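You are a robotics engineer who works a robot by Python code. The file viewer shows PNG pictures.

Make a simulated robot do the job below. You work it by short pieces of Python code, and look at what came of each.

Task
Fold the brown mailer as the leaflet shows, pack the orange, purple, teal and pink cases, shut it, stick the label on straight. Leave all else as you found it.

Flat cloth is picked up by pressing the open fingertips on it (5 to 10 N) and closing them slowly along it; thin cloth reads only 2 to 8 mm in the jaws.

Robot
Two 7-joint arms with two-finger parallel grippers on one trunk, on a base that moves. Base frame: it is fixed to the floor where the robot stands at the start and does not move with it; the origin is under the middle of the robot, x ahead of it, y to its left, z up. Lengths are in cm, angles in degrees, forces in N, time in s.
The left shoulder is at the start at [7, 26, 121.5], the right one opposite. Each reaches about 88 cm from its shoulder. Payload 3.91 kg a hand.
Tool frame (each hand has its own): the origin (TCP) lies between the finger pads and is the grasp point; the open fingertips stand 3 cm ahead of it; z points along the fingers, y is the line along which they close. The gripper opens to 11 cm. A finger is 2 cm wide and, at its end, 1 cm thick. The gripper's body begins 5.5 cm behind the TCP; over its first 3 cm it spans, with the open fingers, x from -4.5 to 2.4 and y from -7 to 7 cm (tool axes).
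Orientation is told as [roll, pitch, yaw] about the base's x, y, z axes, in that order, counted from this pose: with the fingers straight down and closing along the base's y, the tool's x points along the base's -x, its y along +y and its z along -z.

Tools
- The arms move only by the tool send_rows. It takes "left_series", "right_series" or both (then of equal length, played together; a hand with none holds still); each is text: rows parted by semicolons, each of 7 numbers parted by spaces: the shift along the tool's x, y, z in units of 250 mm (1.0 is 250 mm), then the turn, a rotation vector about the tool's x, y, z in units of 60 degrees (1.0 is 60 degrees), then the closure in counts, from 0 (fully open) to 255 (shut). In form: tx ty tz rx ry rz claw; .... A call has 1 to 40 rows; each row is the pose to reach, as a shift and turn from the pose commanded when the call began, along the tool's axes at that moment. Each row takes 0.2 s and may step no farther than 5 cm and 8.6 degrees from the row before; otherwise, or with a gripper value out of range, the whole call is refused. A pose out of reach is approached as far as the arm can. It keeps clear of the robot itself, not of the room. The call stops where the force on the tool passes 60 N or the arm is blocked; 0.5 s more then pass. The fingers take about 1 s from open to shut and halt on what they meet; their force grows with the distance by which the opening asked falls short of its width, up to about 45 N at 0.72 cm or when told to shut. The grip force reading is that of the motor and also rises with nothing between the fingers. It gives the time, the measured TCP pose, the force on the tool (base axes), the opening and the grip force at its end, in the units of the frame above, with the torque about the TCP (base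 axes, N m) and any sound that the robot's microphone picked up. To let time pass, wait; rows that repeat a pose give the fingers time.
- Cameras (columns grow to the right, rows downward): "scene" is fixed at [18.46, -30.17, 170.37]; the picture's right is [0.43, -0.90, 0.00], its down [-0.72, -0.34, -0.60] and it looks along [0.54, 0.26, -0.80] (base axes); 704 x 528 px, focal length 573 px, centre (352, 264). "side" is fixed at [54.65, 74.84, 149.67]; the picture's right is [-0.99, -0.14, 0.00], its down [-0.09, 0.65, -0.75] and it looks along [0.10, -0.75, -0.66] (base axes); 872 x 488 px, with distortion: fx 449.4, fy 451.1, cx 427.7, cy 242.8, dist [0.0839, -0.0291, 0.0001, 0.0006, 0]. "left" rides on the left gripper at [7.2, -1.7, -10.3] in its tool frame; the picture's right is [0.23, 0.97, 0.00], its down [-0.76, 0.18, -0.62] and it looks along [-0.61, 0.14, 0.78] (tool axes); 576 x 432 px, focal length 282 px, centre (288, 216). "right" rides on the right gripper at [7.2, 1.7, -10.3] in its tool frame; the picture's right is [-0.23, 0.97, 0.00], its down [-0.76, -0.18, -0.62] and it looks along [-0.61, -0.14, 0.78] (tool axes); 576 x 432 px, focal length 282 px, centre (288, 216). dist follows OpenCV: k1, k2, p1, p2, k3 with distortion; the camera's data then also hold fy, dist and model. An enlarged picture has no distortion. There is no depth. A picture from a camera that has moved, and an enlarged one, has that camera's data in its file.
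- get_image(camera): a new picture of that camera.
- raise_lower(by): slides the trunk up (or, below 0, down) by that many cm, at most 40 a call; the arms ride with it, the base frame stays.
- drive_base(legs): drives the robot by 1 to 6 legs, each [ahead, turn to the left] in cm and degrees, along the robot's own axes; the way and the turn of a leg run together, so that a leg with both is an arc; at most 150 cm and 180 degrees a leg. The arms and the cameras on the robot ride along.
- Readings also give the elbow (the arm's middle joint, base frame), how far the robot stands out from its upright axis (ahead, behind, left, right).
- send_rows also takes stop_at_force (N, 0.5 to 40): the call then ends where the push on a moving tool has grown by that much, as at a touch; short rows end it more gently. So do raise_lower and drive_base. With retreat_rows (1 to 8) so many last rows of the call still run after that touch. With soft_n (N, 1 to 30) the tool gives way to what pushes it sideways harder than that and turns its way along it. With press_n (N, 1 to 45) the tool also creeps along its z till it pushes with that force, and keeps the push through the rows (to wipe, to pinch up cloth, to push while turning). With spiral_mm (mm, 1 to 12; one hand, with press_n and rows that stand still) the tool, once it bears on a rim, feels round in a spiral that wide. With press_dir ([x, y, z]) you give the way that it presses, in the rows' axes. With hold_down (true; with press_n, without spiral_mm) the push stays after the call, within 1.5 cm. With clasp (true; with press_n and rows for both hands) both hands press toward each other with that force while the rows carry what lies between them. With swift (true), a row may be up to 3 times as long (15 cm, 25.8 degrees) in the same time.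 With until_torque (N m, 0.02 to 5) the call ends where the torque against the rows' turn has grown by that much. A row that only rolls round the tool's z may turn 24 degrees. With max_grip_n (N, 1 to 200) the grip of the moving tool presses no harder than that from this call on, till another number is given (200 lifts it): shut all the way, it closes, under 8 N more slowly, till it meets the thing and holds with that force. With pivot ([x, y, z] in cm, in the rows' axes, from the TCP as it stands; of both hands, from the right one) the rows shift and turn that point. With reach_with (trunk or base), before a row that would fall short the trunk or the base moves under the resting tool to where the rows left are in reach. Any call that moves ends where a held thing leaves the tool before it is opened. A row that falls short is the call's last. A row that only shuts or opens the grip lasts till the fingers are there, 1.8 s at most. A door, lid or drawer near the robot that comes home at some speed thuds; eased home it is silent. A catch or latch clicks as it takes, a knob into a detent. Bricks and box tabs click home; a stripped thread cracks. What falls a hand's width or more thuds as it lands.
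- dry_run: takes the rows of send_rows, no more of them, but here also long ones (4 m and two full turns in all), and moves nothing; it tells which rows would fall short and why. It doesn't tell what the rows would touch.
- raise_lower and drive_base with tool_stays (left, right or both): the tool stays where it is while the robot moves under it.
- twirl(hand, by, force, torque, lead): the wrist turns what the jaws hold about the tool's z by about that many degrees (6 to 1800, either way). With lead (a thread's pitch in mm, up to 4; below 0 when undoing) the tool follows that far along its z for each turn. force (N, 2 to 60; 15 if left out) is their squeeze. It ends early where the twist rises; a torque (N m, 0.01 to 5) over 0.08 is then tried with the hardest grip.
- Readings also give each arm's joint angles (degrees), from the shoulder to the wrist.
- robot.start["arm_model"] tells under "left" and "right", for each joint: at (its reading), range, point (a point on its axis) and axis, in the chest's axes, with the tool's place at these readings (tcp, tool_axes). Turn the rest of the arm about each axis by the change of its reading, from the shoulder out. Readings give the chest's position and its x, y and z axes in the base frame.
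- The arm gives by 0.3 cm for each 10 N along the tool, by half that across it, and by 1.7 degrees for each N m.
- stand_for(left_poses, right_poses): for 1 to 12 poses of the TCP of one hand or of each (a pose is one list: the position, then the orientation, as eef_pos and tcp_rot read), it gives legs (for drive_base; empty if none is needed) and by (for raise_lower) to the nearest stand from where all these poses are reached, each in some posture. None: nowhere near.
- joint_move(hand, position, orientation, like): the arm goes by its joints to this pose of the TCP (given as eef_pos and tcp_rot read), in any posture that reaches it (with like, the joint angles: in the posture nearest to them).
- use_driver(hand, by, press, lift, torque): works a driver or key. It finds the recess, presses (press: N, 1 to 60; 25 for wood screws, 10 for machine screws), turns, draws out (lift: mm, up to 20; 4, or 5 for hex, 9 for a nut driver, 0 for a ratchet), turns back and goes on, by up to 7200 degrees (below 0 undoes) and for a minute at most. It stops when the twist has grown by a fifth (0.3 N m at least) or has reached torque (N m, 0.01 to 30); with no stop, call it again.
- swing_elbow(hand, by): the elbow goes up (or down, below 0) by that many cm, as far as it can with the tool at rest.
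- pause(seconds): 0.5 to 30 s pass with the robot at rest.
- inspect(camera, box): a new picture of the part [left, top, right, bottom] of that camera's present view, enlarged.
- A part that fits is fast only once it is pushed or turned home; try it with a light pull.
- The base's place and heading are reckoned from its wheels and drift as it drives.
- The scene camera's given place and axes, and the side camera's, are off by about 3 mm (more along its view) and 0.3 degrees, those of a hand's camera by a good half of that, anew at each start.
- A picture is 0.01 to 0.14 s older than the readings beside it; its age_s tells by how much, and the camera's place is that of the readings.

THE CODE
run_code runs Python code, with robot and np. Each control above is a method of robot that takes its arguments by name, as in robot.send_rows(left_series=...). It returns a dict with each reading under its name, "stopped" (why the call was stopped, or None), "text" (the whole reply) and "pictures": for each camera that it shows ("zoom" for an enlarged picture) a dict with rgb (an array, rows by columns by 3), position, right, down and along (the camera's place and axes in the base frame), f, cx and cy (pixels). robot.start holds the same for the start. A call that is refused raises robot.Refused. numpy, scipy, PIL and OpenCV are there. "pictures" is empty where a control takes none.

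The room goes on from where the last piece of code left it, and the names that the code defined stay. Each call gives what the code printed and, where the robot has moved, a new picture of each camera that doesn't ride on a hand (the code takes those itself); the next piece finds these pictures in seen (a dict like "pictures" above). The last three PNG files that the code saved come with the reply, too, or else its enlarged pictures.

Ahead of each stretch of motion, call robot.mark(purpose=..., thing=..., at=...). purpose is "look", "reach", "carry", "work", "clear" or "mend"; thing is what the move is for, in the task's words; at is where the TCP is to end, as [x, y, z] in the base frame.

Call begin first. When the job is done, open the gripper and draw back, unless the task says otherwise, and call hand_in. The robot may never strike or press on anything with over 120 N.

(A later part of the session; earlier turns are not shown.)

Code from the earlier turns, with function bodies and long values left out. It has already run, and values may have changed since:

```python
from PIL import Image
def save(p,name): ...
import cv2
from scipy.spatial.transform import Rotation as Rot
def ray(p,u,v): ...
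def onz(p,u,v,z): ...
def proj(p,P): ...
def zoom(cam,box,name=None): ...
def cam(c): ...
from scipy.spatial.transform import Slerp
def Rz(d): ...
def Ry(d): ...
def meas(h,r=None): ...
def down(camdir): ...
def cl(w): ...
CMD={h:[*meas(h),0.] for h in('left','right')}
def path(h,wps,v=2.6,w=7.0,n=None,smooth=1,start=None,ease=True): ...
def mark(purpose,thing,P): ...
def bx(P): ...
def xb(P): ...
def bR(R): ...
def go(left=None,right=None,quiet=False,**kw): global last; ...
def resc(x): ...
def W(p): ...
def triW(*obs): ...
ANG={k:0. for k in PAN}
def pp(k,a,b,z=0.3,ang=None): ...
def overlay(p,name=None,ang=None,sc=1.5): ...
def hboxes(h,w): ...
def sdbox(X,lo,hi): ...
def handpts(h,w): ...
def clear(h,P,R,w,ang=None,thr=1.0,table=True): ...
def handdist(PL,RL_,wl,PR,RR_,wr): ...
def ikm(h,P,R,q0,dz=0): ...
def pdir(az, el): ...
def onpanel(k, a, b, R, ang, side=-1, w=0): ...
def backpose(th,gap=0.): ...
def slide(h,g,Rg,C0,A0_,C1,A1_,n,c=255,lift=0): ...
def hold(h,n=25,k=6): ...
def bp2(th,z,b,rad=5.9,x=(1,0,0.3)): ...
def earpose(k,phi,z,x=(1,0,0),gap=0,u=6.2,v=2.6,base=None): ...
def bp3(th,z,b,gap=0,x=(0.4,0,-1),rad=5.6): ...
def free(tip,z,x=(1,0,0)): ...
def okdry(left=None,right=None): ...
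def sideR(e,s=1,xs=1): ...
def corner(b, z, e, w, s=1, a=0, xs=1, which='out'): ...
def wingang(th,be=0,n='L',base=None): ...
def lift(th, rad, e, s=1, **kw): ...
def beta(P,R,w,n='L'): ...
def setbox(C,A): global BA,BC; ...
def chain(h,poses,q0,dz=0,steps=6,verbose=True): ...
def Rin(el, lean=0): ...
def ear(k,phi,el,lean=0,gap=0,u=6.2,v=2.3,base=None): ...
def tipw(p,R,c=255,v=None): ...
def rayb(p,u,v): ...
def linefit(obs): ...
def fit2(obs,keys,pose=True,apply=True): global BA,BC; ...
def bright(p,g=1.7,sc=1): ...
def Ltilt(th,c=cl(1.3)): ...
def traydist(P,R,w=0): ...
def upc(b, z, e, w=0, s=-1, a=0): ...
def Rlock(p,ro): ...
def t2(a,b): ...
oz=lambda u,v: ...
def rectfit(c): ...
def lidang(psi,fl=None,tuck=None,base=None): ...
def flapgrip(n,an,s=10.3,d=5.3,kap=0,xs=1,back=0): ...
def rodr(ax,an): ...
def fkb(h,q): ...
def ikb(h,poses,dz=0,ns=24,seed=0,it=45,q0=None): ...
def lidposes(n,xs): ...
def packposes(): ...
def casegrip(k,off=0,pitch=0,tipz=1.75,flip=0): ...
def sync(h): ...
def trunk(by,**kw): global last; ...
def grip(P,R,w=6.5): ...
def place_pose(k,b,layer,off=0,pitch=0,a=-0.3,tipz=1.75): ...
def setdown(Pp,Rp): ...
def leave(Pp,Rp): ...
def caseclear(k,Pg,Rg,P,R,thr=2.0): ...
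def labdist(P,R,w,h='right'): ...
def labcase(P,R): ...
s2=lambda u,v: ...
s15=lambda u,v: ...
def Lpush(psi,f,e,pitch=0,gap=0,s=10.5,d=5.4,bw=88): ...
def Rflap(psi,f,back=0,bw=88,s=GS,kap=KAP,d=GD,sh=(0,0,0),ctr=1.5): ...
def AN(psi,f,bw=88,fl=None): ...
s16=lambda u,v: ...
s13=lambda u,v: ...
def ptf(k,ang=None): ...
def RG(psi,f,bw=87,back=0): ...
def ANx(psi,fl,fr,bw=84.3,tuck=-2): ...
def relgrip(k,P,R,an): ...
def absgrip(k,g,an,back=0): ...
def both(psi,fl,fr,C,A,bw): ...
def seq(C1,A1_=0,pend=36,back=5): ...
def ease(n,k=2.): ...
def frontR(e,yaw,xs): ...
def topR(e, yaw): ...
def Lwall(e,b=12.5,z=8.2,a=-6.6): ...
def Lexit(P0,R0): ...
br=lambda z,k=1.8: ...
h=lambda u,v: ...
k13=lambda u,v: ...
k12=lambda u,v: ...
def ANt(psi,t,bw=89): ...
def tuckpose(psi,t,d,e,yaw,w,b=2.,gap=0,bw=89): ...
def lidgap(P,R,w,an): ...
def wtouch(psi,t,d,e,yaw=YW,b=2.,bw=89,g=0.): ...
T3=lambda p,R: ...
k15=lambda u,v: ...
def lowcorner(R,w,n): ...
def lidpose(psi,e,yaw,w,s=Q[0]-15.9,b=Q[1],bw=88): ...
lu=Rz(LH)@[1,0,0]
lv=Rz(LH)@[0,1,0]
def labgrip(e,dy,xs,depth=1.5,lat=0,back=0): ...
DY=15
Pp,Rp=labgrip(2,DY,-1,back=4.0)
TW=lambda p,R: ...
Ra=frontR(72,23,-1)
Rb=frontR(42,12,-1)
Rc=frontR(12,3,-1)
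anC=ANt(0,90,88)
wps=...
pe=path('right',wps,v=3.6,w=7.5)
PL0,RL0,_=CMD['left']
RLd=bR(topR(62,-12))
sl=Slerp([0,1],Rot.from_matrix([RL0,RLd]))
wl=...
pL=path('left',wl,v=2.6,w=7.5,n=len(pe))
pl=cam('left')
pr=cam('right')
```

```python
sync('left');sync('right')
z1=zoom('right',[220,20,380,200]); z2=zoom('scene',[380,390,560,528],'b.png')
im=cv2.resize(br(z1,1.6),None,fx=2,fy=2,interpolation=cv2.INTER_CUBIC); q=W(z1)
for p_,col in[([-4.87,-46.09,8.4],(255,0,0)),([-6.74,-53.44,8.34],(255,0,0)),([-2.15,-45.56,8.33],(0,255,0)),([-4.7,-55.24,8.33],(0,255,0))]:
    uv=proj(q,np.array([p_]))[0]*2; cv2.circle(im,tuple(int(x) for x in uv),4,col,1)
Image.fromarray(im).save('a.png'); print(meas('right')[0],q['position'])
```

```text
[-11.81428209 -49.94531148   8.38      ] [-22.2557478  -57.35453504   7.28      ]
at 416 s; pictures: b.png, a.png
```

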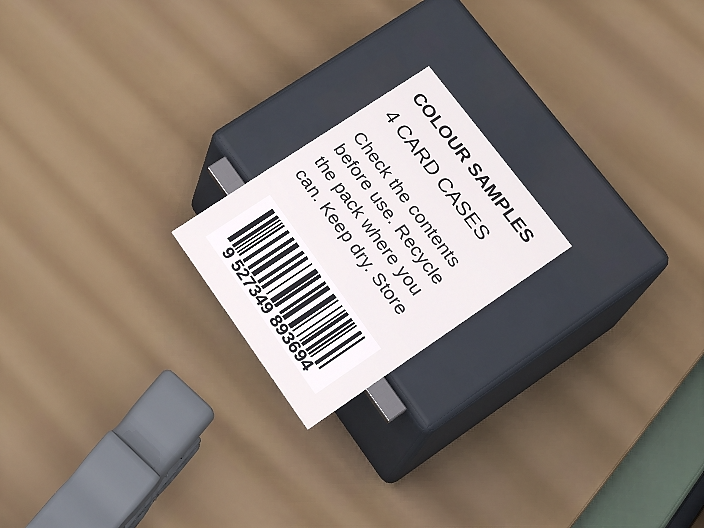

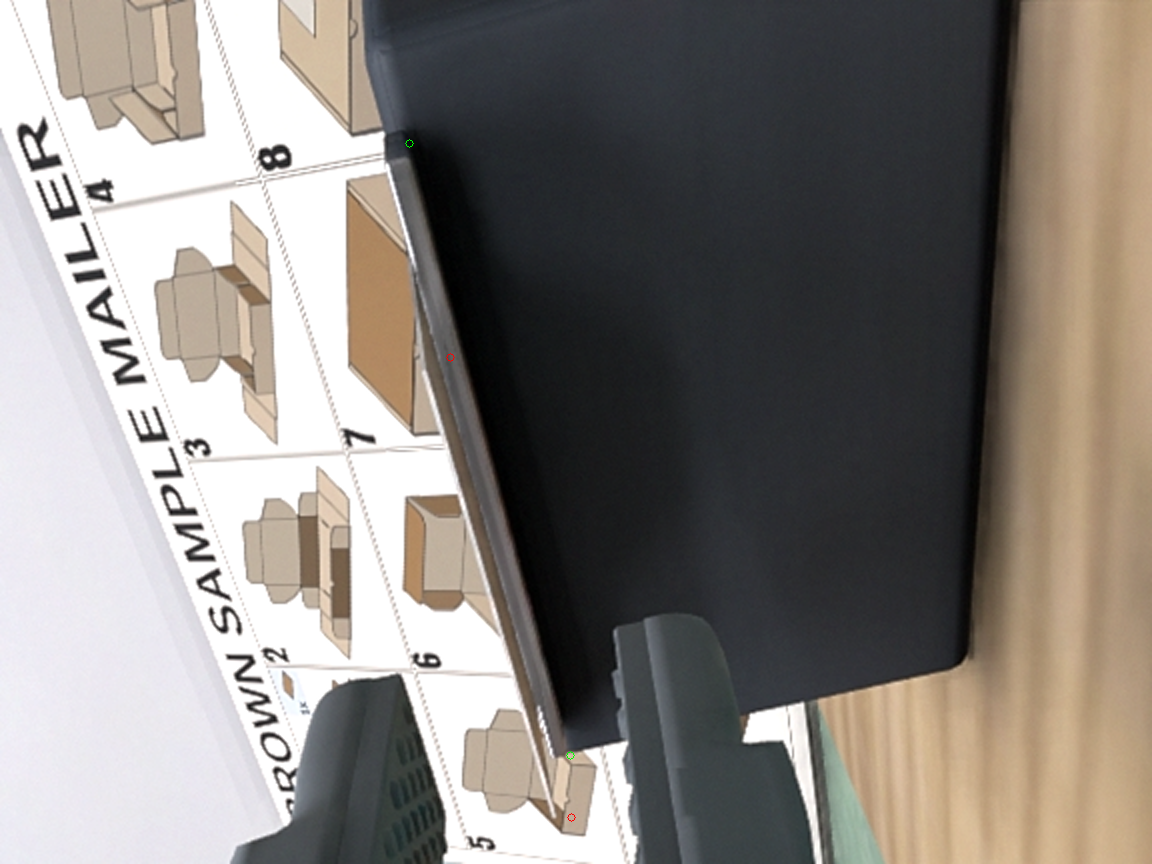

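```python
P,R=meas('right'); w=2.19
for y in(-w/2,w/2):
    for x in(0.85,-0.85): print(y,x,(proj(q,np.array([P+R@[x,y,3]]))[0]*2).round())
for uv,ab in[((422,368),(-6.74,-53.44)),((552,815),(-4.87,-46.09))]:
    o,d=ray(q,uv[0]/2,uv[1]/2); t=(np.array(ab)-o[:2])@d[:2]/(d[:2]@d[:2]); print((o+t*d).round(2))
print(triW((z1,422/2,368/2),(z2,308,429)),triW((z1,552/2,815/2),(z2,172,232)))
print('tip seen by scene',np.round(onz(W(z2),191,392,8.38-0.1+w/2+0.8),2),(P+R@[0,-w/2-0.8,3]).round(2))
```

```text
-1.095 0.85 [423. 678.]
-1.095 -0.85 [462. 806.]
1.095 0.85 [620. 636.]
1.095 -0.85 [647. 769.]
[ -6.75 -53.41   8.67]
[ -4.82 -46.17   8.68]
(array([ -6.85, -53.44,   8.66]), [0.0, 0.0]) (array([ -4.87, -46.15,   8.67]), [0.04, 0.04])
tip seen by scene [ -9.01 -50.07  10.17] [ -8.74 -49.95  10.15]
at 416 s; pictures: none, as the robot has not moved
```

```python
LN=np.array([-5.83,-49.79,8.5])
Pg,Rg=labgrip(0.5,DY,-1,depth=1.55)
p1=path('right',[(Pg-1.5*Rg[:,2],Rg,cl(1.7)),(Pg,Rg,cl(1.2))],v=1.2)+[(Pg,Rg,255)]
print([traydist(P,R,1.2) for P,R,c in p1])
mark('reach','label',Pg)
if okdry(None,p1): go(None,p1,max_grip_n=24)
z2=zoom('scene',[380,390,560,528],'b.png'); z1=zoom('right',[200,0,400,220]); Image.fromarray(cv2.resize(br(z1,1.6),None,fx=2,fy=2,interpolation=cv2.INTER_CUBIC)).save('a.png')
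```

```text
[(1.1, 1.1), (0.3, 1.1), (-0.8, 1.1), (-1.8, 1.1), (-1.8, 1.1), (-1.8, 1.1), (-1.8, 1.1)]
left box [ 3.18 -0.13 17.51] err [-0.01  0.02  0.01] rerr [0. 0. 0.] F [0.2 0.2 0.1] T [-0.02  0.02  0.02] w 3.49 gf 0.1 q [85, 2, -102, 80, -66, -29, -26]
right box [-12.57 -49.03   8.72] err [0.07 0.   0.19] rerr [ 0.1 -0.2  0.1] F [-0.5 -0.1  1.4] T [-0.01 -0.03 -0.04] w 0.0 gf 45.4 q [-18, 45, -20, 90, 32, 13, -44]
t 418.2 chest z 137.42 stopped:  []
at 418 s; pictures: scene, side, b.png, a.png
```

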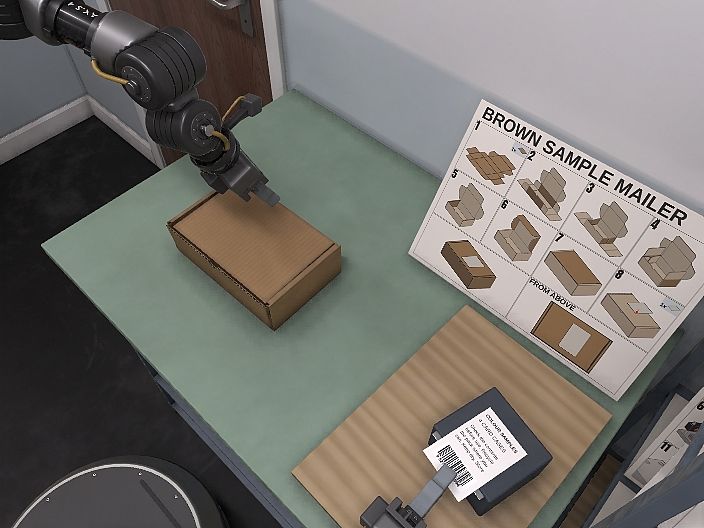

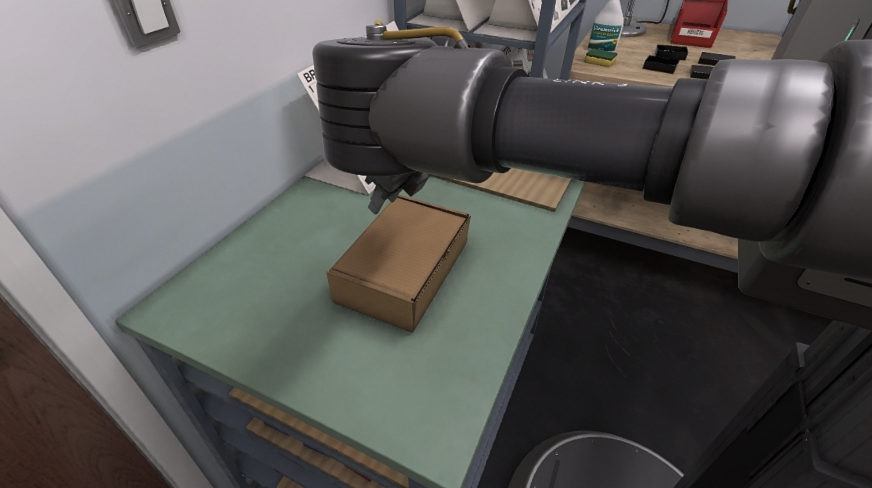

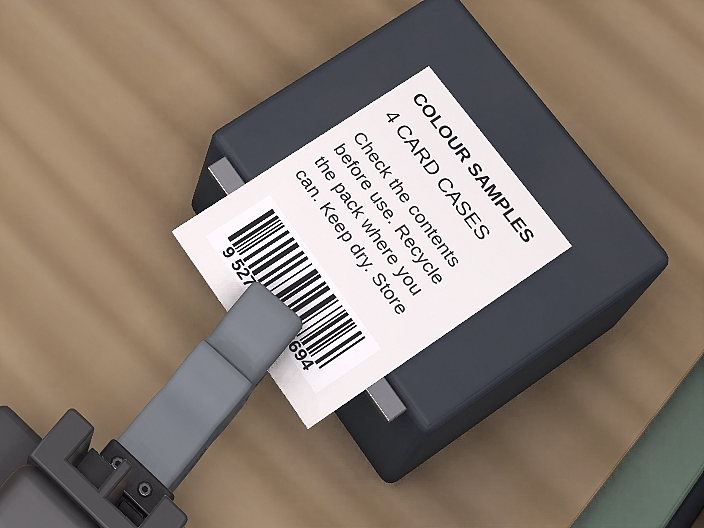

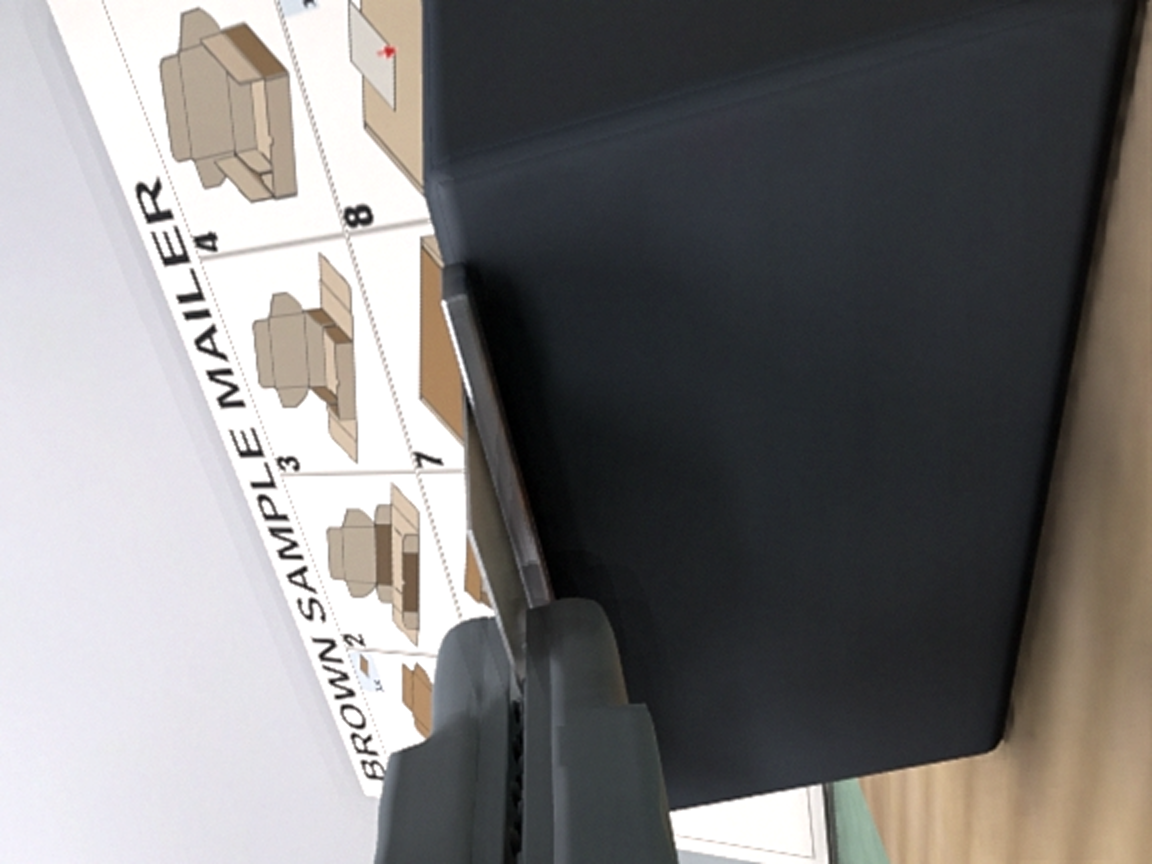

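```python
Pm,Rm=meas('right')
LC=np.array([np.r_[onz(W(z2),*uv,8.5)[:2],8.5] for uv in[(172,232),(308,429),(572,245),(429,67)]]); print(LC.round(2))
LREL=(LC-Pm)@Rm; print(LREL.round(2))
P0,R0_,_=CMD['right']; tip=P0+3*R0_[:,2]
def peel(back,up,tilt):
    R=Rot.from_rotvec(np.radians(tilt)*lv).as_matrix()@R0_; return (tip-back*lu+[0,0,up]-3*R[:,2],R,255)
p1=path('right',[peel(0.4,1.0,4),peel(1.2,2.4,7),peel(2.8,4.5,7)],v=0.8)
mark('carry','label',p1[-1][0])
if okdry(None,p1): go(None,p1,stop_at_force=10)
z2=zoom('scene',[380,370,560,528],'b.png'); pr=cam('right'); Image.fromarray(cv2.resize(br(pr,1.3),None,fx=2,fy=2,interpolation=cv2.INTER_CUBIC)).save('a.png')
```

```text
[[ -4.84 -46.09   8.5 ]
 [ -6.81 -53.43   8.5 ]
 [  4.28 -56.36   8.5 ]
 [  6.2  -49.04   8.5 ]]
[[-4.08  0.21  2.45]
 [ 3.24  0.21  0.44]
 [ 6.23  0.15 11.51]
 [-1.08  0.15 13.47]]
left box [ 3.19 -0.16 17.5 ] err [ 0.   -0.01  0.  ] rerr [0. 0. 0.] F [-0.4 -0.2 -0.4] T [0.03 0.02 0.  ] w 3.49 gf 0.0 q [85, 2, -102, 80, -66, -29, -26]
right box [-15.19 -48.26  13.57] err [0.11 0.01 0.19] rerr [ 0.1 -0.2  0. ] F [ 0.3 -0.1  0.6] T [ 0.    0.03 -0.02] w 0.0 gf 44.8 q [-29, 54, -15, 107, 32, -2, -42]
t 421.0 chest z 137.43 stopped:  []
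at 421 s; pictures: scene, side, b.png, a.png
```

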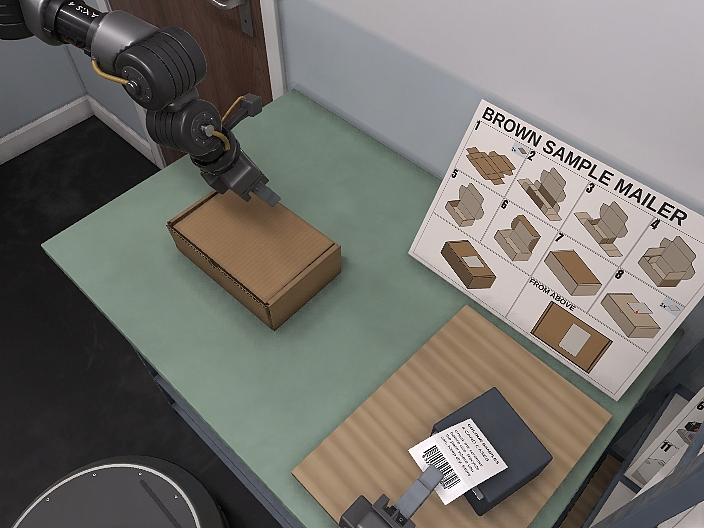

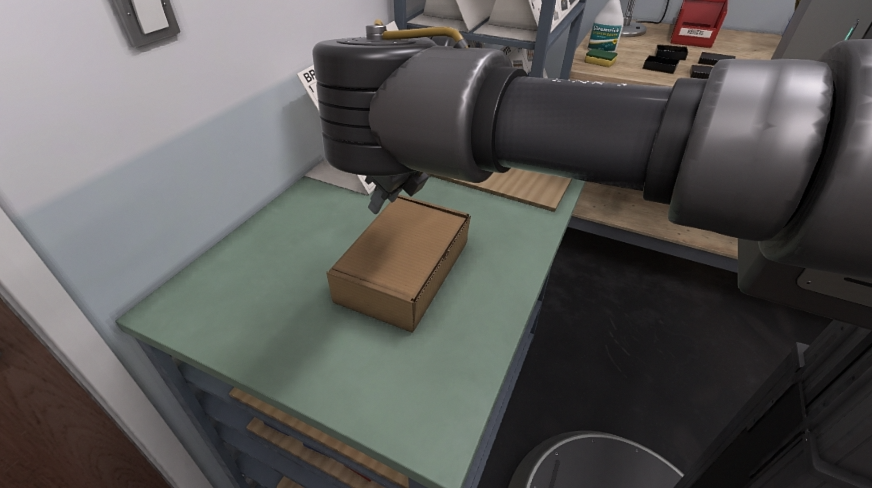

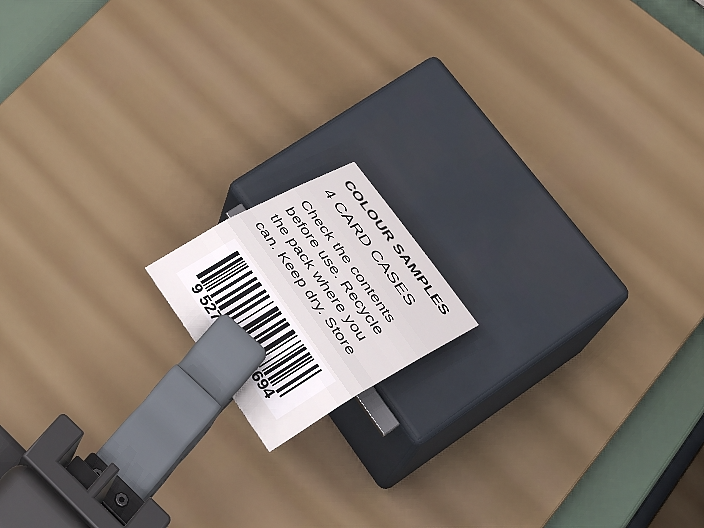

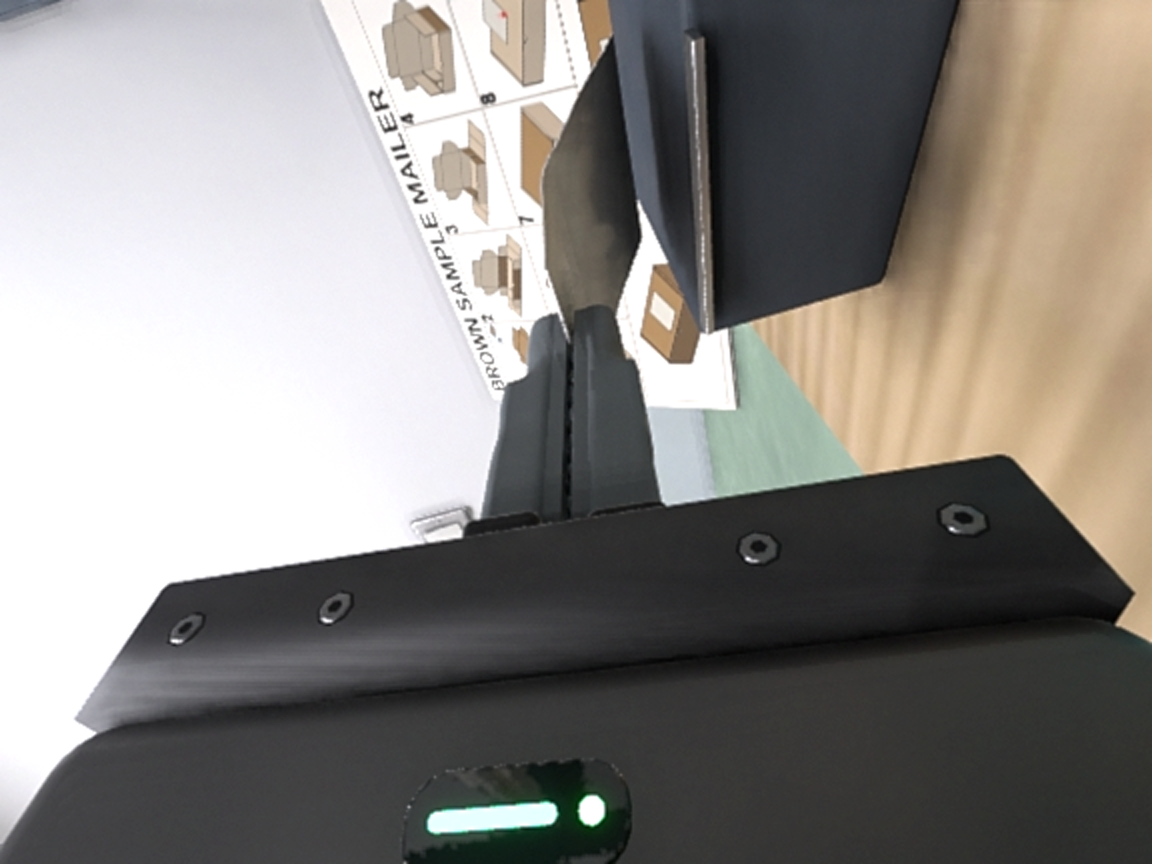

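```python
z1=zoom('right',[240,0,380,190]); Image.fromarray(cv2.resize(br(z1,1.6),None,fx=2,fy=2,interpolation=cv2.INTER_CUBIC)).save('a.png')
print(triW((pr,640/2,238/2),(z2,355,162)),triW((pr,612/2,38/2),(z2,478,326)))
Pm,Rm=meas('right'); print((Pm+3*Rm[:,2]).round(2),(LREL@Rm.T+Pm).round(2))
z4=zoom('scene',[155,180,355,335],'b.png'); z3=zoom('side',[315,190,485,340],'c.png'); pl=cam('left')
```

```text
(array([  2.52, -48.11,   9.75]), [0.09, 0.09]) (array([  0.52, -55.31,   9.69]), [0.18, 0.18])
[ -6.93 -49.46  13.2 ] [[ -7.51 -45.38  13.19]
 [ -9.48 -52.72  13.2 ]
 [  1.51 -55.64  11.79]
 [  3.45 -48.32  11.79]]
at 421 s; pictures: a.png, b.png, c.png
```

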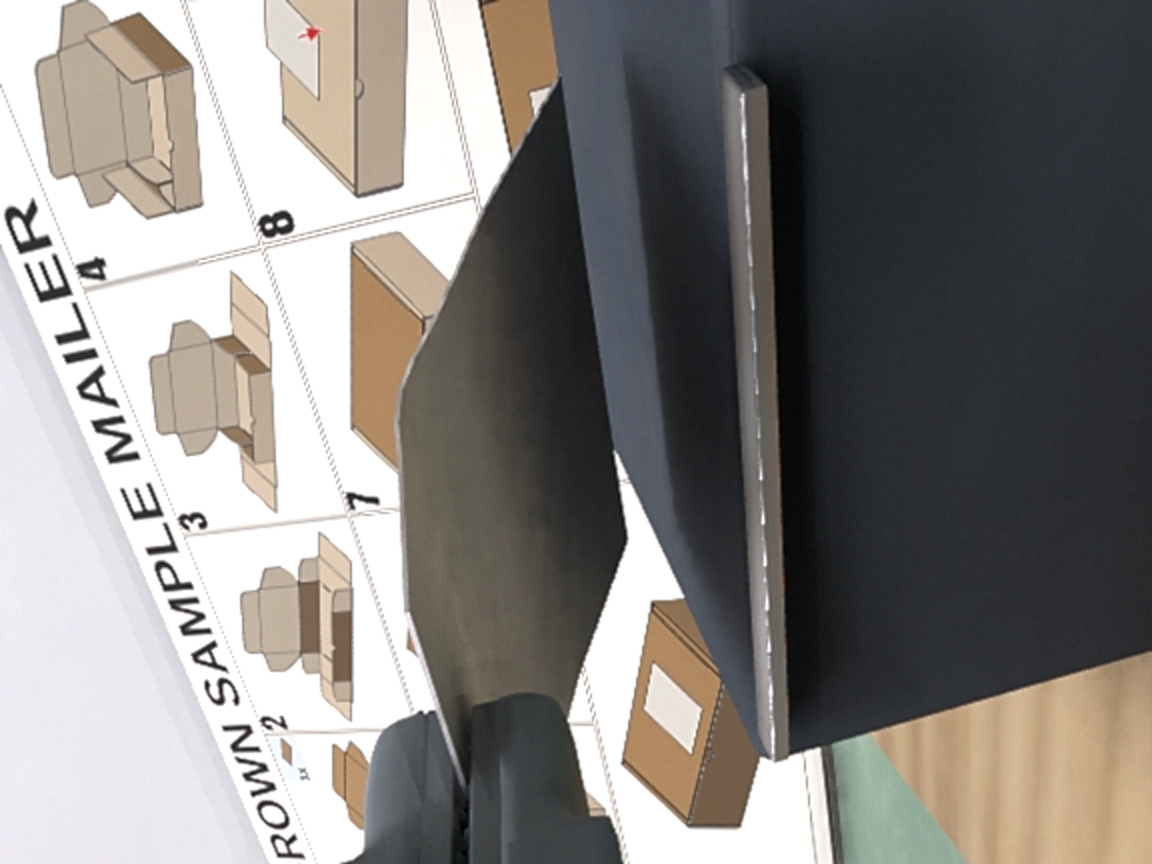

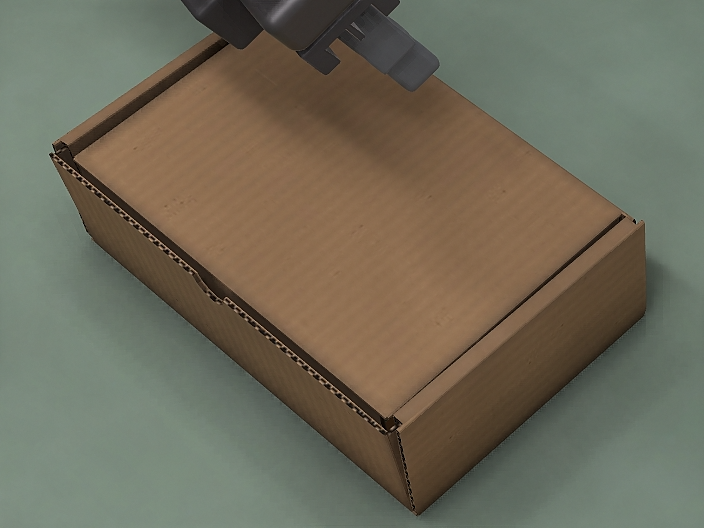

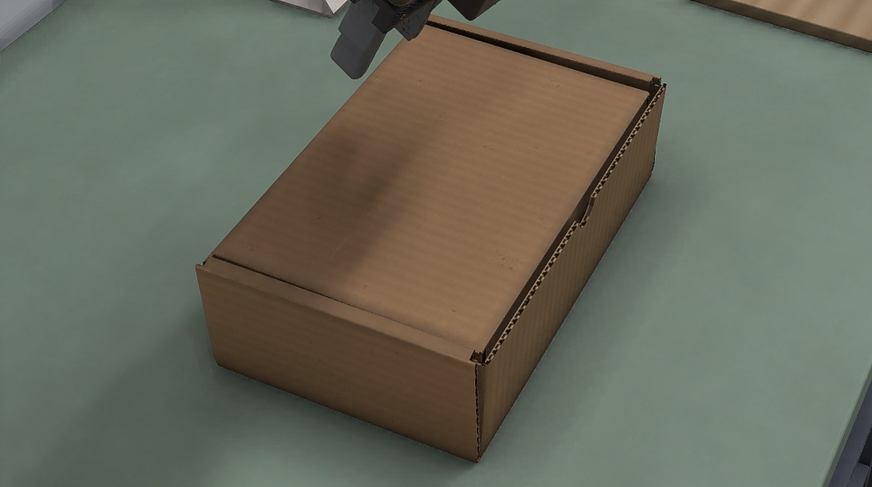

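```python
zl=zoom('left',[70,80,450,290])
obs=[(z4,'outR',(-8.25,-13.0,0.05),(417,515)),(z4,'outR',(8.25,-13.0,0.05),(646,316)),(z4,'outR',(8.25,-20.65,0.15),(643,222)),(z4,'outR',(-8.25,-20.65,0.05),(401,432)),(z4,'front',(-15.9,12.5,0.15),(51,156)),
(z4,'lid',(15.95,-11.75,0.05),(622,213)),(z4,'lid',(31.9,11.75,0.05),(74,156)),(z4,'lid',(31.9,-11.75,0.05),(390,416)),
(z3,'outL',(8.25,13.0,0.05),(218,364)),(z3,'outL',(-8.25,13.0,0.05),(478,462)),(z3,'outL',(8.25,20.65,0.15),(197,264)),(z3,'outL',(-8.25,20.65,0.05),(477,364)),(z3,'front',(-15.9,-12.5,0.15),(664,86)),(z3,'lid',(15.95,11.75,0.05),(212,255)),(z3,'lid',(31.9,-11.75,0.05),(650,92))]
fit2(obs,['back','lid','front']); print('psi',180-ANG['back']-ANG['lid'])
overlay(z4,'a.png',sc=1.5); overlay(zl,'b.png',sc=2)
print(pp('lid',15.95,0,0.05).round(2),pp('lid',31.9,0,0.05).round(2))
```

```text
{'back': 90.19, 'lid': 91.76, 'front': 85.71, 'a': 4.23, 'b': -1.04, 'rot': 1.36} res [0.05 0.13 0.04 0.06 0.08 0.1  0.09 0.12 0.07 0.02 0.14 0.16 0.26 0.17
 0.1 ]
psi -1.9503633303420145
[8.02 0.   8.15] [-7.92  0.    7.61]
at 421 s; pictures: a.png, b.png
```

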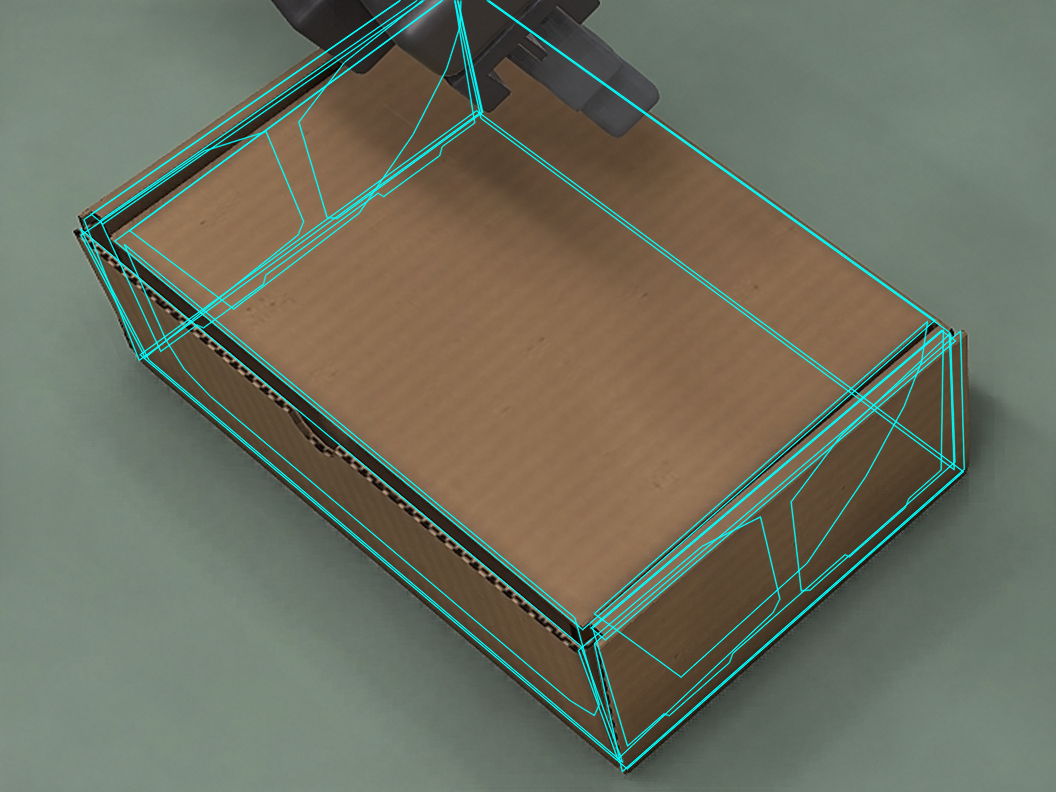

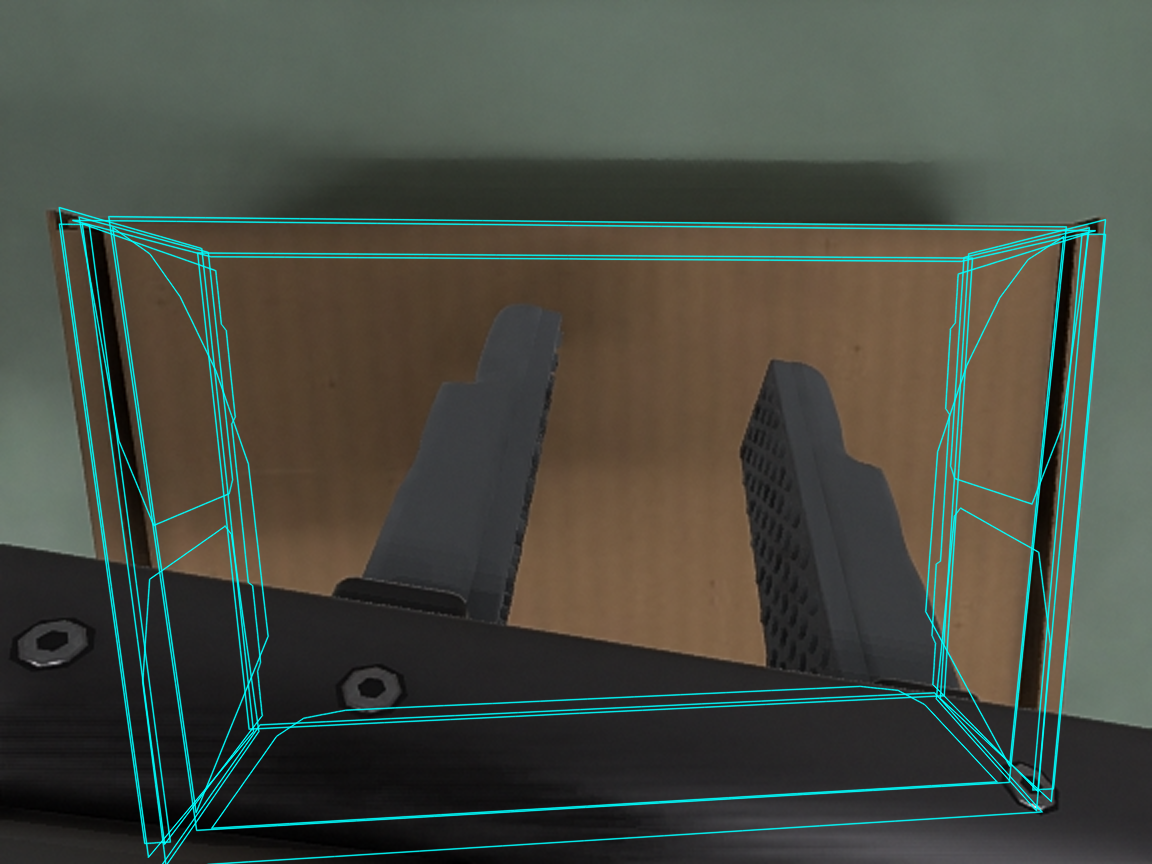

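```python
anC=dict(ANG)
NE=LREL[:2].mean(0)*[1,0,1]    # near edge centre, tool frame
ul=(LREL[3]+LREL[2]-LREL[0]-LREL[1])*[1,0,1]; ul/=np.linalg.norm(ul); nl=np.array([0,-1.,0]); FL=np.stack([ul,np.cross(nl,ul),nl],1)  # label axes in the tool frame
def labpose(a,b,z,tilt,yaw=0):
    R=bR(Rz(yaw)@Ry(tilt))@FL.T; return bx((a,b,z))-R@NE,R,255
Ph,Rh,_=labpose(-4.8,-1.96,13.4,7)
P0,R0_,_=CMD['right']; sl=Slerp([0,1],Rot.from_matrix([R0_,Rh]))
print(np.degrees(Rot.from_matrix(Rh@R0_.T).as_rotvec()).round(1))
wps=[(P0+[-0.5,4,1.6],sl(0.1).as_matrix(),255),(Ph+[-0.6,-14,1.6],sl(0.8).as_matrix(),255),(Ph+[0,-2,0.5],Rh,255,2.0),(Ph,Rh,255,1.5)]
p1=path('right',wps,v=3.0)
PLm,RLm=meas('left')
for P,R,c in p1[::2]+[labpose(-5.6,-1.96,9.6,8)]: print(xb(P+R@NE).round(1),clear('right',P,R,0,anC,thr=1.5),handdist(PLm,RLm,3.5,P,R,0))
print(len(p1),okdry(None,p1+[labpose(-5.6,-1.96,9.6,8),labpose(-10,-1.96,10,8)]))
```

```text
[ 0.1 -0.5 16.3]
[-14.  -46.7  13.6] {} 42.7
[-13.8 -42.2  14.7] {} 38.6
[-12.1 -36.6  14.9] {} 32.8
[-10.4 -31.   14.9] {} 27.0
[ -8.6 -25.4  14.9] {} 21.2
[ -6.9 -19.8  15. ] {} 15.6
[ -5.7 -14.9  14.9] {} 11.0
[ -5.3 -10.9  14.5] {} 8.1
[-5.1 -7.  14.2] {} 6.4
[-4.9 -3.5 13.7] {} 5.4
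[-4.8 -2.  13.4] {} 5.3
[-5.6 -2.   9.6] {'front': (0.4, 'fin+'), 'lid': (0.5, 'fin+'), 'tuck': (0.8, 'fin+')} 7.8
21 True
at 421 s; pictures: scene, side
```

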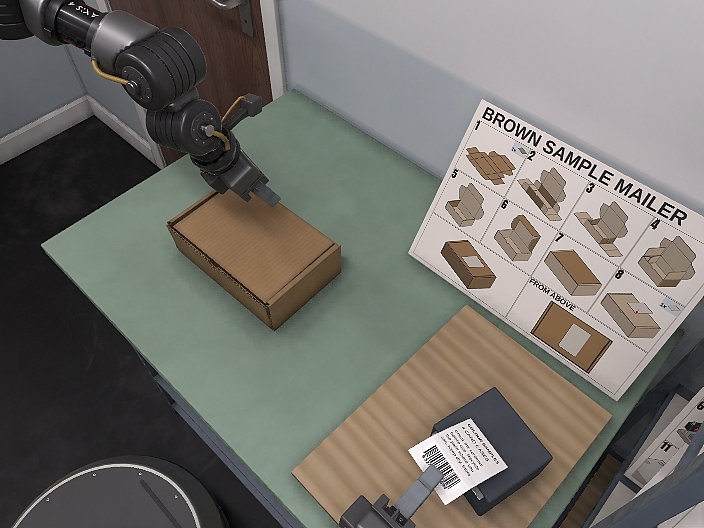

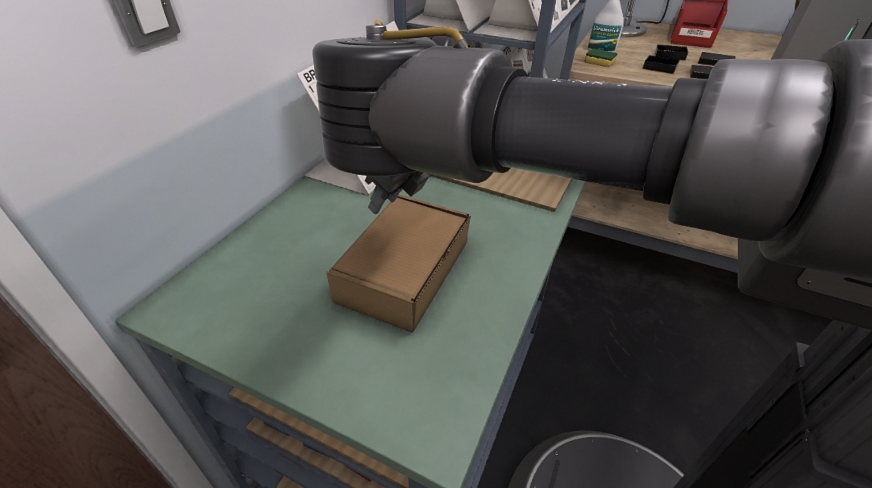

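```python
mark('carry','label',labpose(-5.6,-1.96,9.6,8)[0])
go(None,p1)
pr=cam('right'); zl=zoom('left',[70,80,450,290]); z4=zoom('scene',[155,180,355,335]); z3=zoom('side',[315,170,495,330])
Image.fromarray(cv2.resize(br(zl,1.3),None,fx=2,fy=2,interpolation=cv2.INTER_CUBIC)).save('a.png'); save(z3,'b.png')
Image.fromarray(np.hstack([br(z4,1.2),cv2.resize(br(pr,1.3),(704,528))])).save('c.png')
```

```text
left box [ 3.170e+00 -1.000e-02  1.749e+01] err [ 0.01  0.   -0.01] rerr [0. 0. 0.] F [-0.1 -0.1 -0.2] T [ 0.03 -0.01 -0.03] w 3.49 gf 0.1 q [85, 2, -103, 80, -65, -28, -25]
right box [-5.94 -2.73 13.69] err [0.14 0.01 0.13] rerr [-0.1 -0.1  0.2] F [ 0.3  0.2 -0.6] T [ 0.03  0.02 -0.02] w 0.0 gf 45.1 q [1, 6, -46, 104, 29, -18, -88]
t 425.6 chest z 137.41 stopped:  []
at 426 s; pictures: scene, side, a.png, b.png, c.png
```

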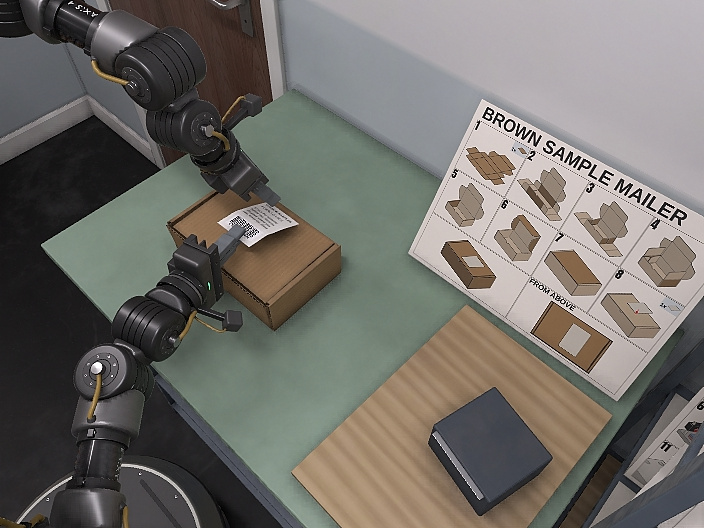

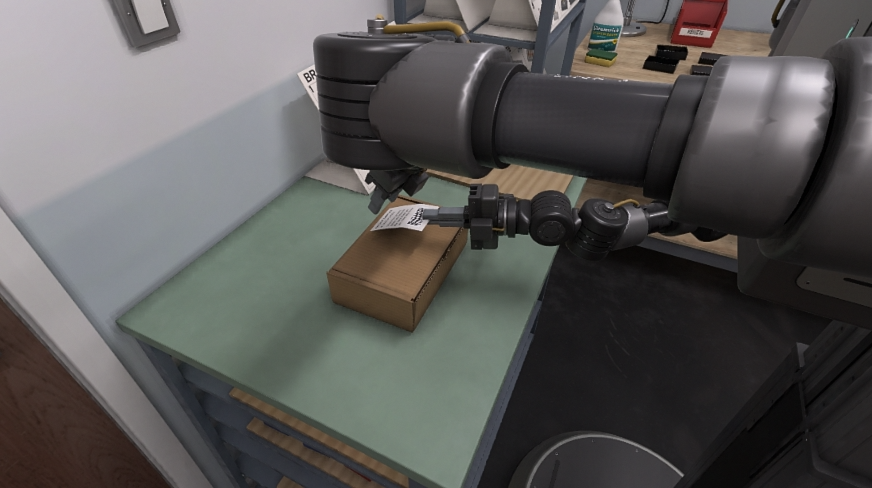

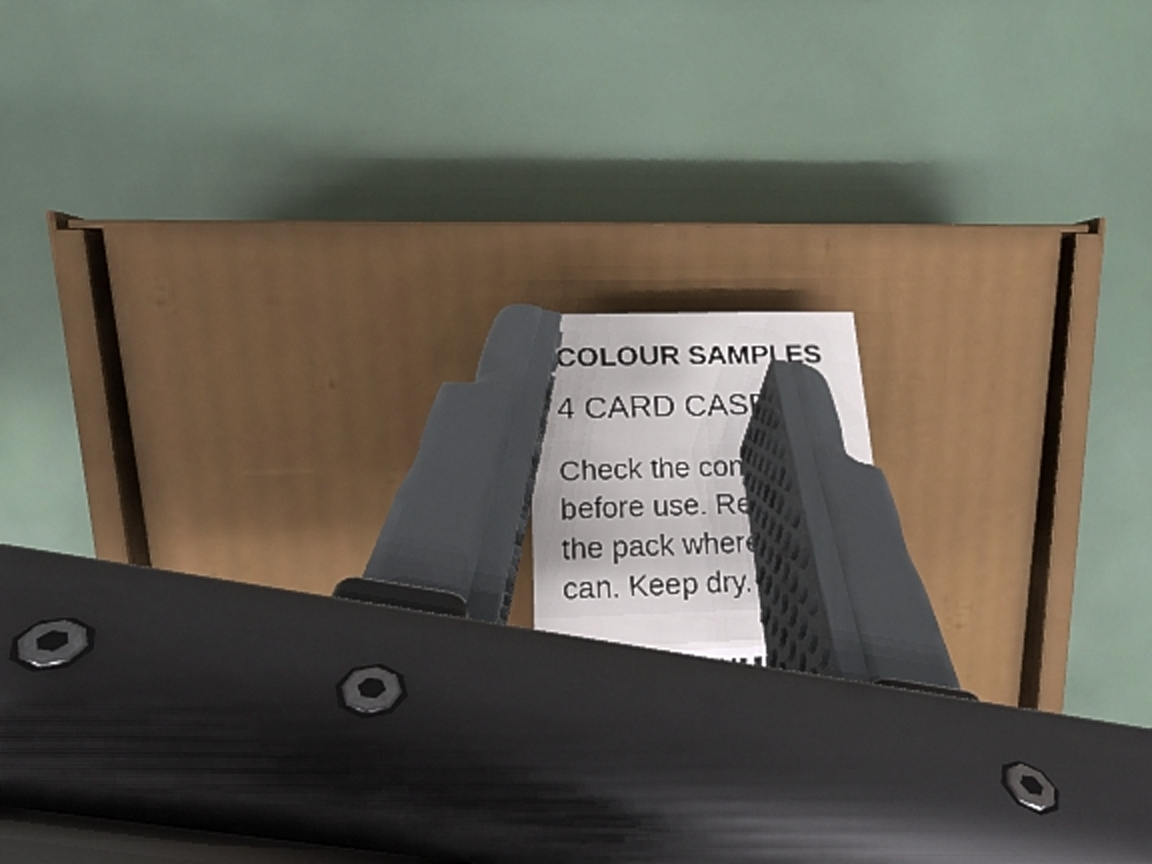

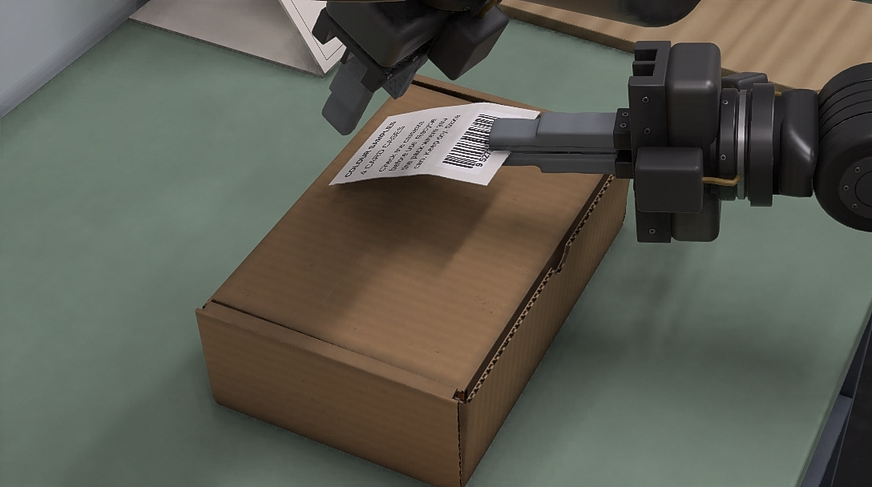

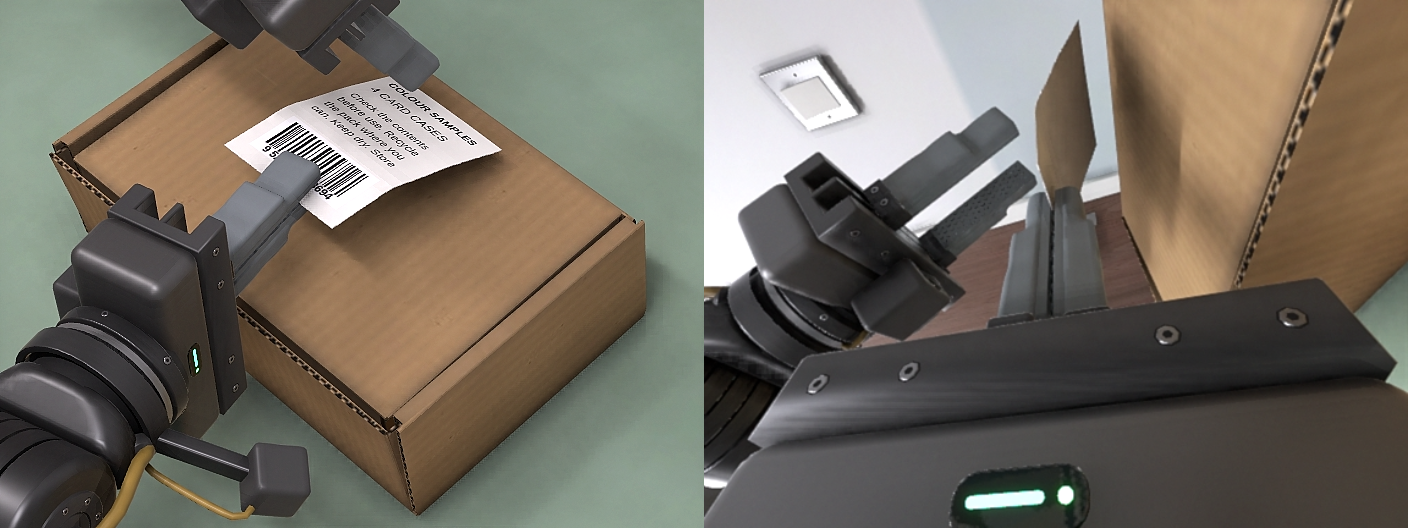

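```python
k=528/432
res={}
for nm,ob in {'NL':[(z4,225,144),(z3,487,185)],'NR':[(z4,331,228),(z3,540,111)],'FR':[(z4,501,149),(z3,386,118),(zl,853/2,312/2)],'FRr':[(z4,501,149),(pr,(1078-704)/k,20/k)],'FL':[(z3,330,184),(pr,(1096-704)/k,146/k)]}.items():
    X,e=triW(*ob); res[nm]=xb(X); print(nm,xb(X).round(2),e)
zl2=zoom('left',[230,110,400,238]); Image.fromarray(cv2.resize(br(zl2,1.3),None,fx=2,fy=2,interpolation=cv2.INTER_CUBIC)).save('a.png')
def edge_sub(p,A,B,n=40,r=6):
    g=cv2.GaussianBlur(np.asarray(p['rgb'],np.float32).sum(2),(0,0),0.8); A=np.array(A,float);B=np.array(B,float); d=(B-A)/np.linalg.norm(B-A); nn=np.array([-d[1],d[0]]); out=[]
    from scipy.ndimage import map_coordinates
    ts=np.arange(-r,r+.01,.1)
    for s in np.linspace(0,1,n):
        c=A+s*(B-A); pts=c+ts[:,None]*nn; v=map_coordinates(g,[pts[:,1],pts[:,0]],order=3); gr=np.abs(np.gradient(v)); out.append(c+ts[gr.argmax()]*nn)
    return np.array(out)
def linebox(p,pts,z):
    X=np.array([xb(np.r_[onz(W(p),u,v,z)[:2],z]) for u,v in pts])[:,:2]; c=X.mean(0); d=np.linalg.svd(X-c)[2][0]; r=(X-c)@[-d[1],d[0]]; kp=np.abs(r)<max(2*r.std(),0.01); X=X[kp]; c=X.mean(0); d=np.linalg.svd(X-c)[2][0]
    return c.round(2),round((np.degrees(np.arctan2(d[1],d[0]))+45)%90-45,2),round(float(r.std()),3)
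zf=res['FR'][2]
print('far edge',linebox(zl,edge_sub(zl,(285,157),(420,156)),zf))
print('lid right edge',linebox(zl,edge_sub(zl,(529,125),(511,340),r=3),8.0),'lid left',linebox(zl,edge_sub(zl,(53,125),(73,275),r=3),8.0))
g=np.asarray(zl['rgb'],np.float32); zz=dict(zl); zz['rgb']=np.repeat((g[...,0]-g[...,1])[...,None],3,2)
print('lid back edge',linebox(zl,edge_sub(zz,(60,110),(520,113),r=3),8.15))
```

```text
NL [-4.78  1.94 13.55] [0.03, 0.03]
NR [-4.77 -5.62 13.6 ] [0.02, 0.02]
FR [ 5.89 -5.47  9.81] [0.02, 0.06, 0.07]
FRr [ 5.92 -5.39  9.8 ] [0.08, 0.08]
FL [5.67 2.1  9.98] [0.08, 0.08]
far edge (array([ 5.84, -1.97]), np.float64(0.51), 0.007)
lid right edge (array([  1.75, -11.49]), np.float64(-0.58), 0.007) lid left (array([ 3.9 , 11.83]), np.float64(0.99), 0.005)
lid back edge (array([8.05, 1.01]), np.float64(0.29), 0.007)
at 426 s; pictures: a.png
```

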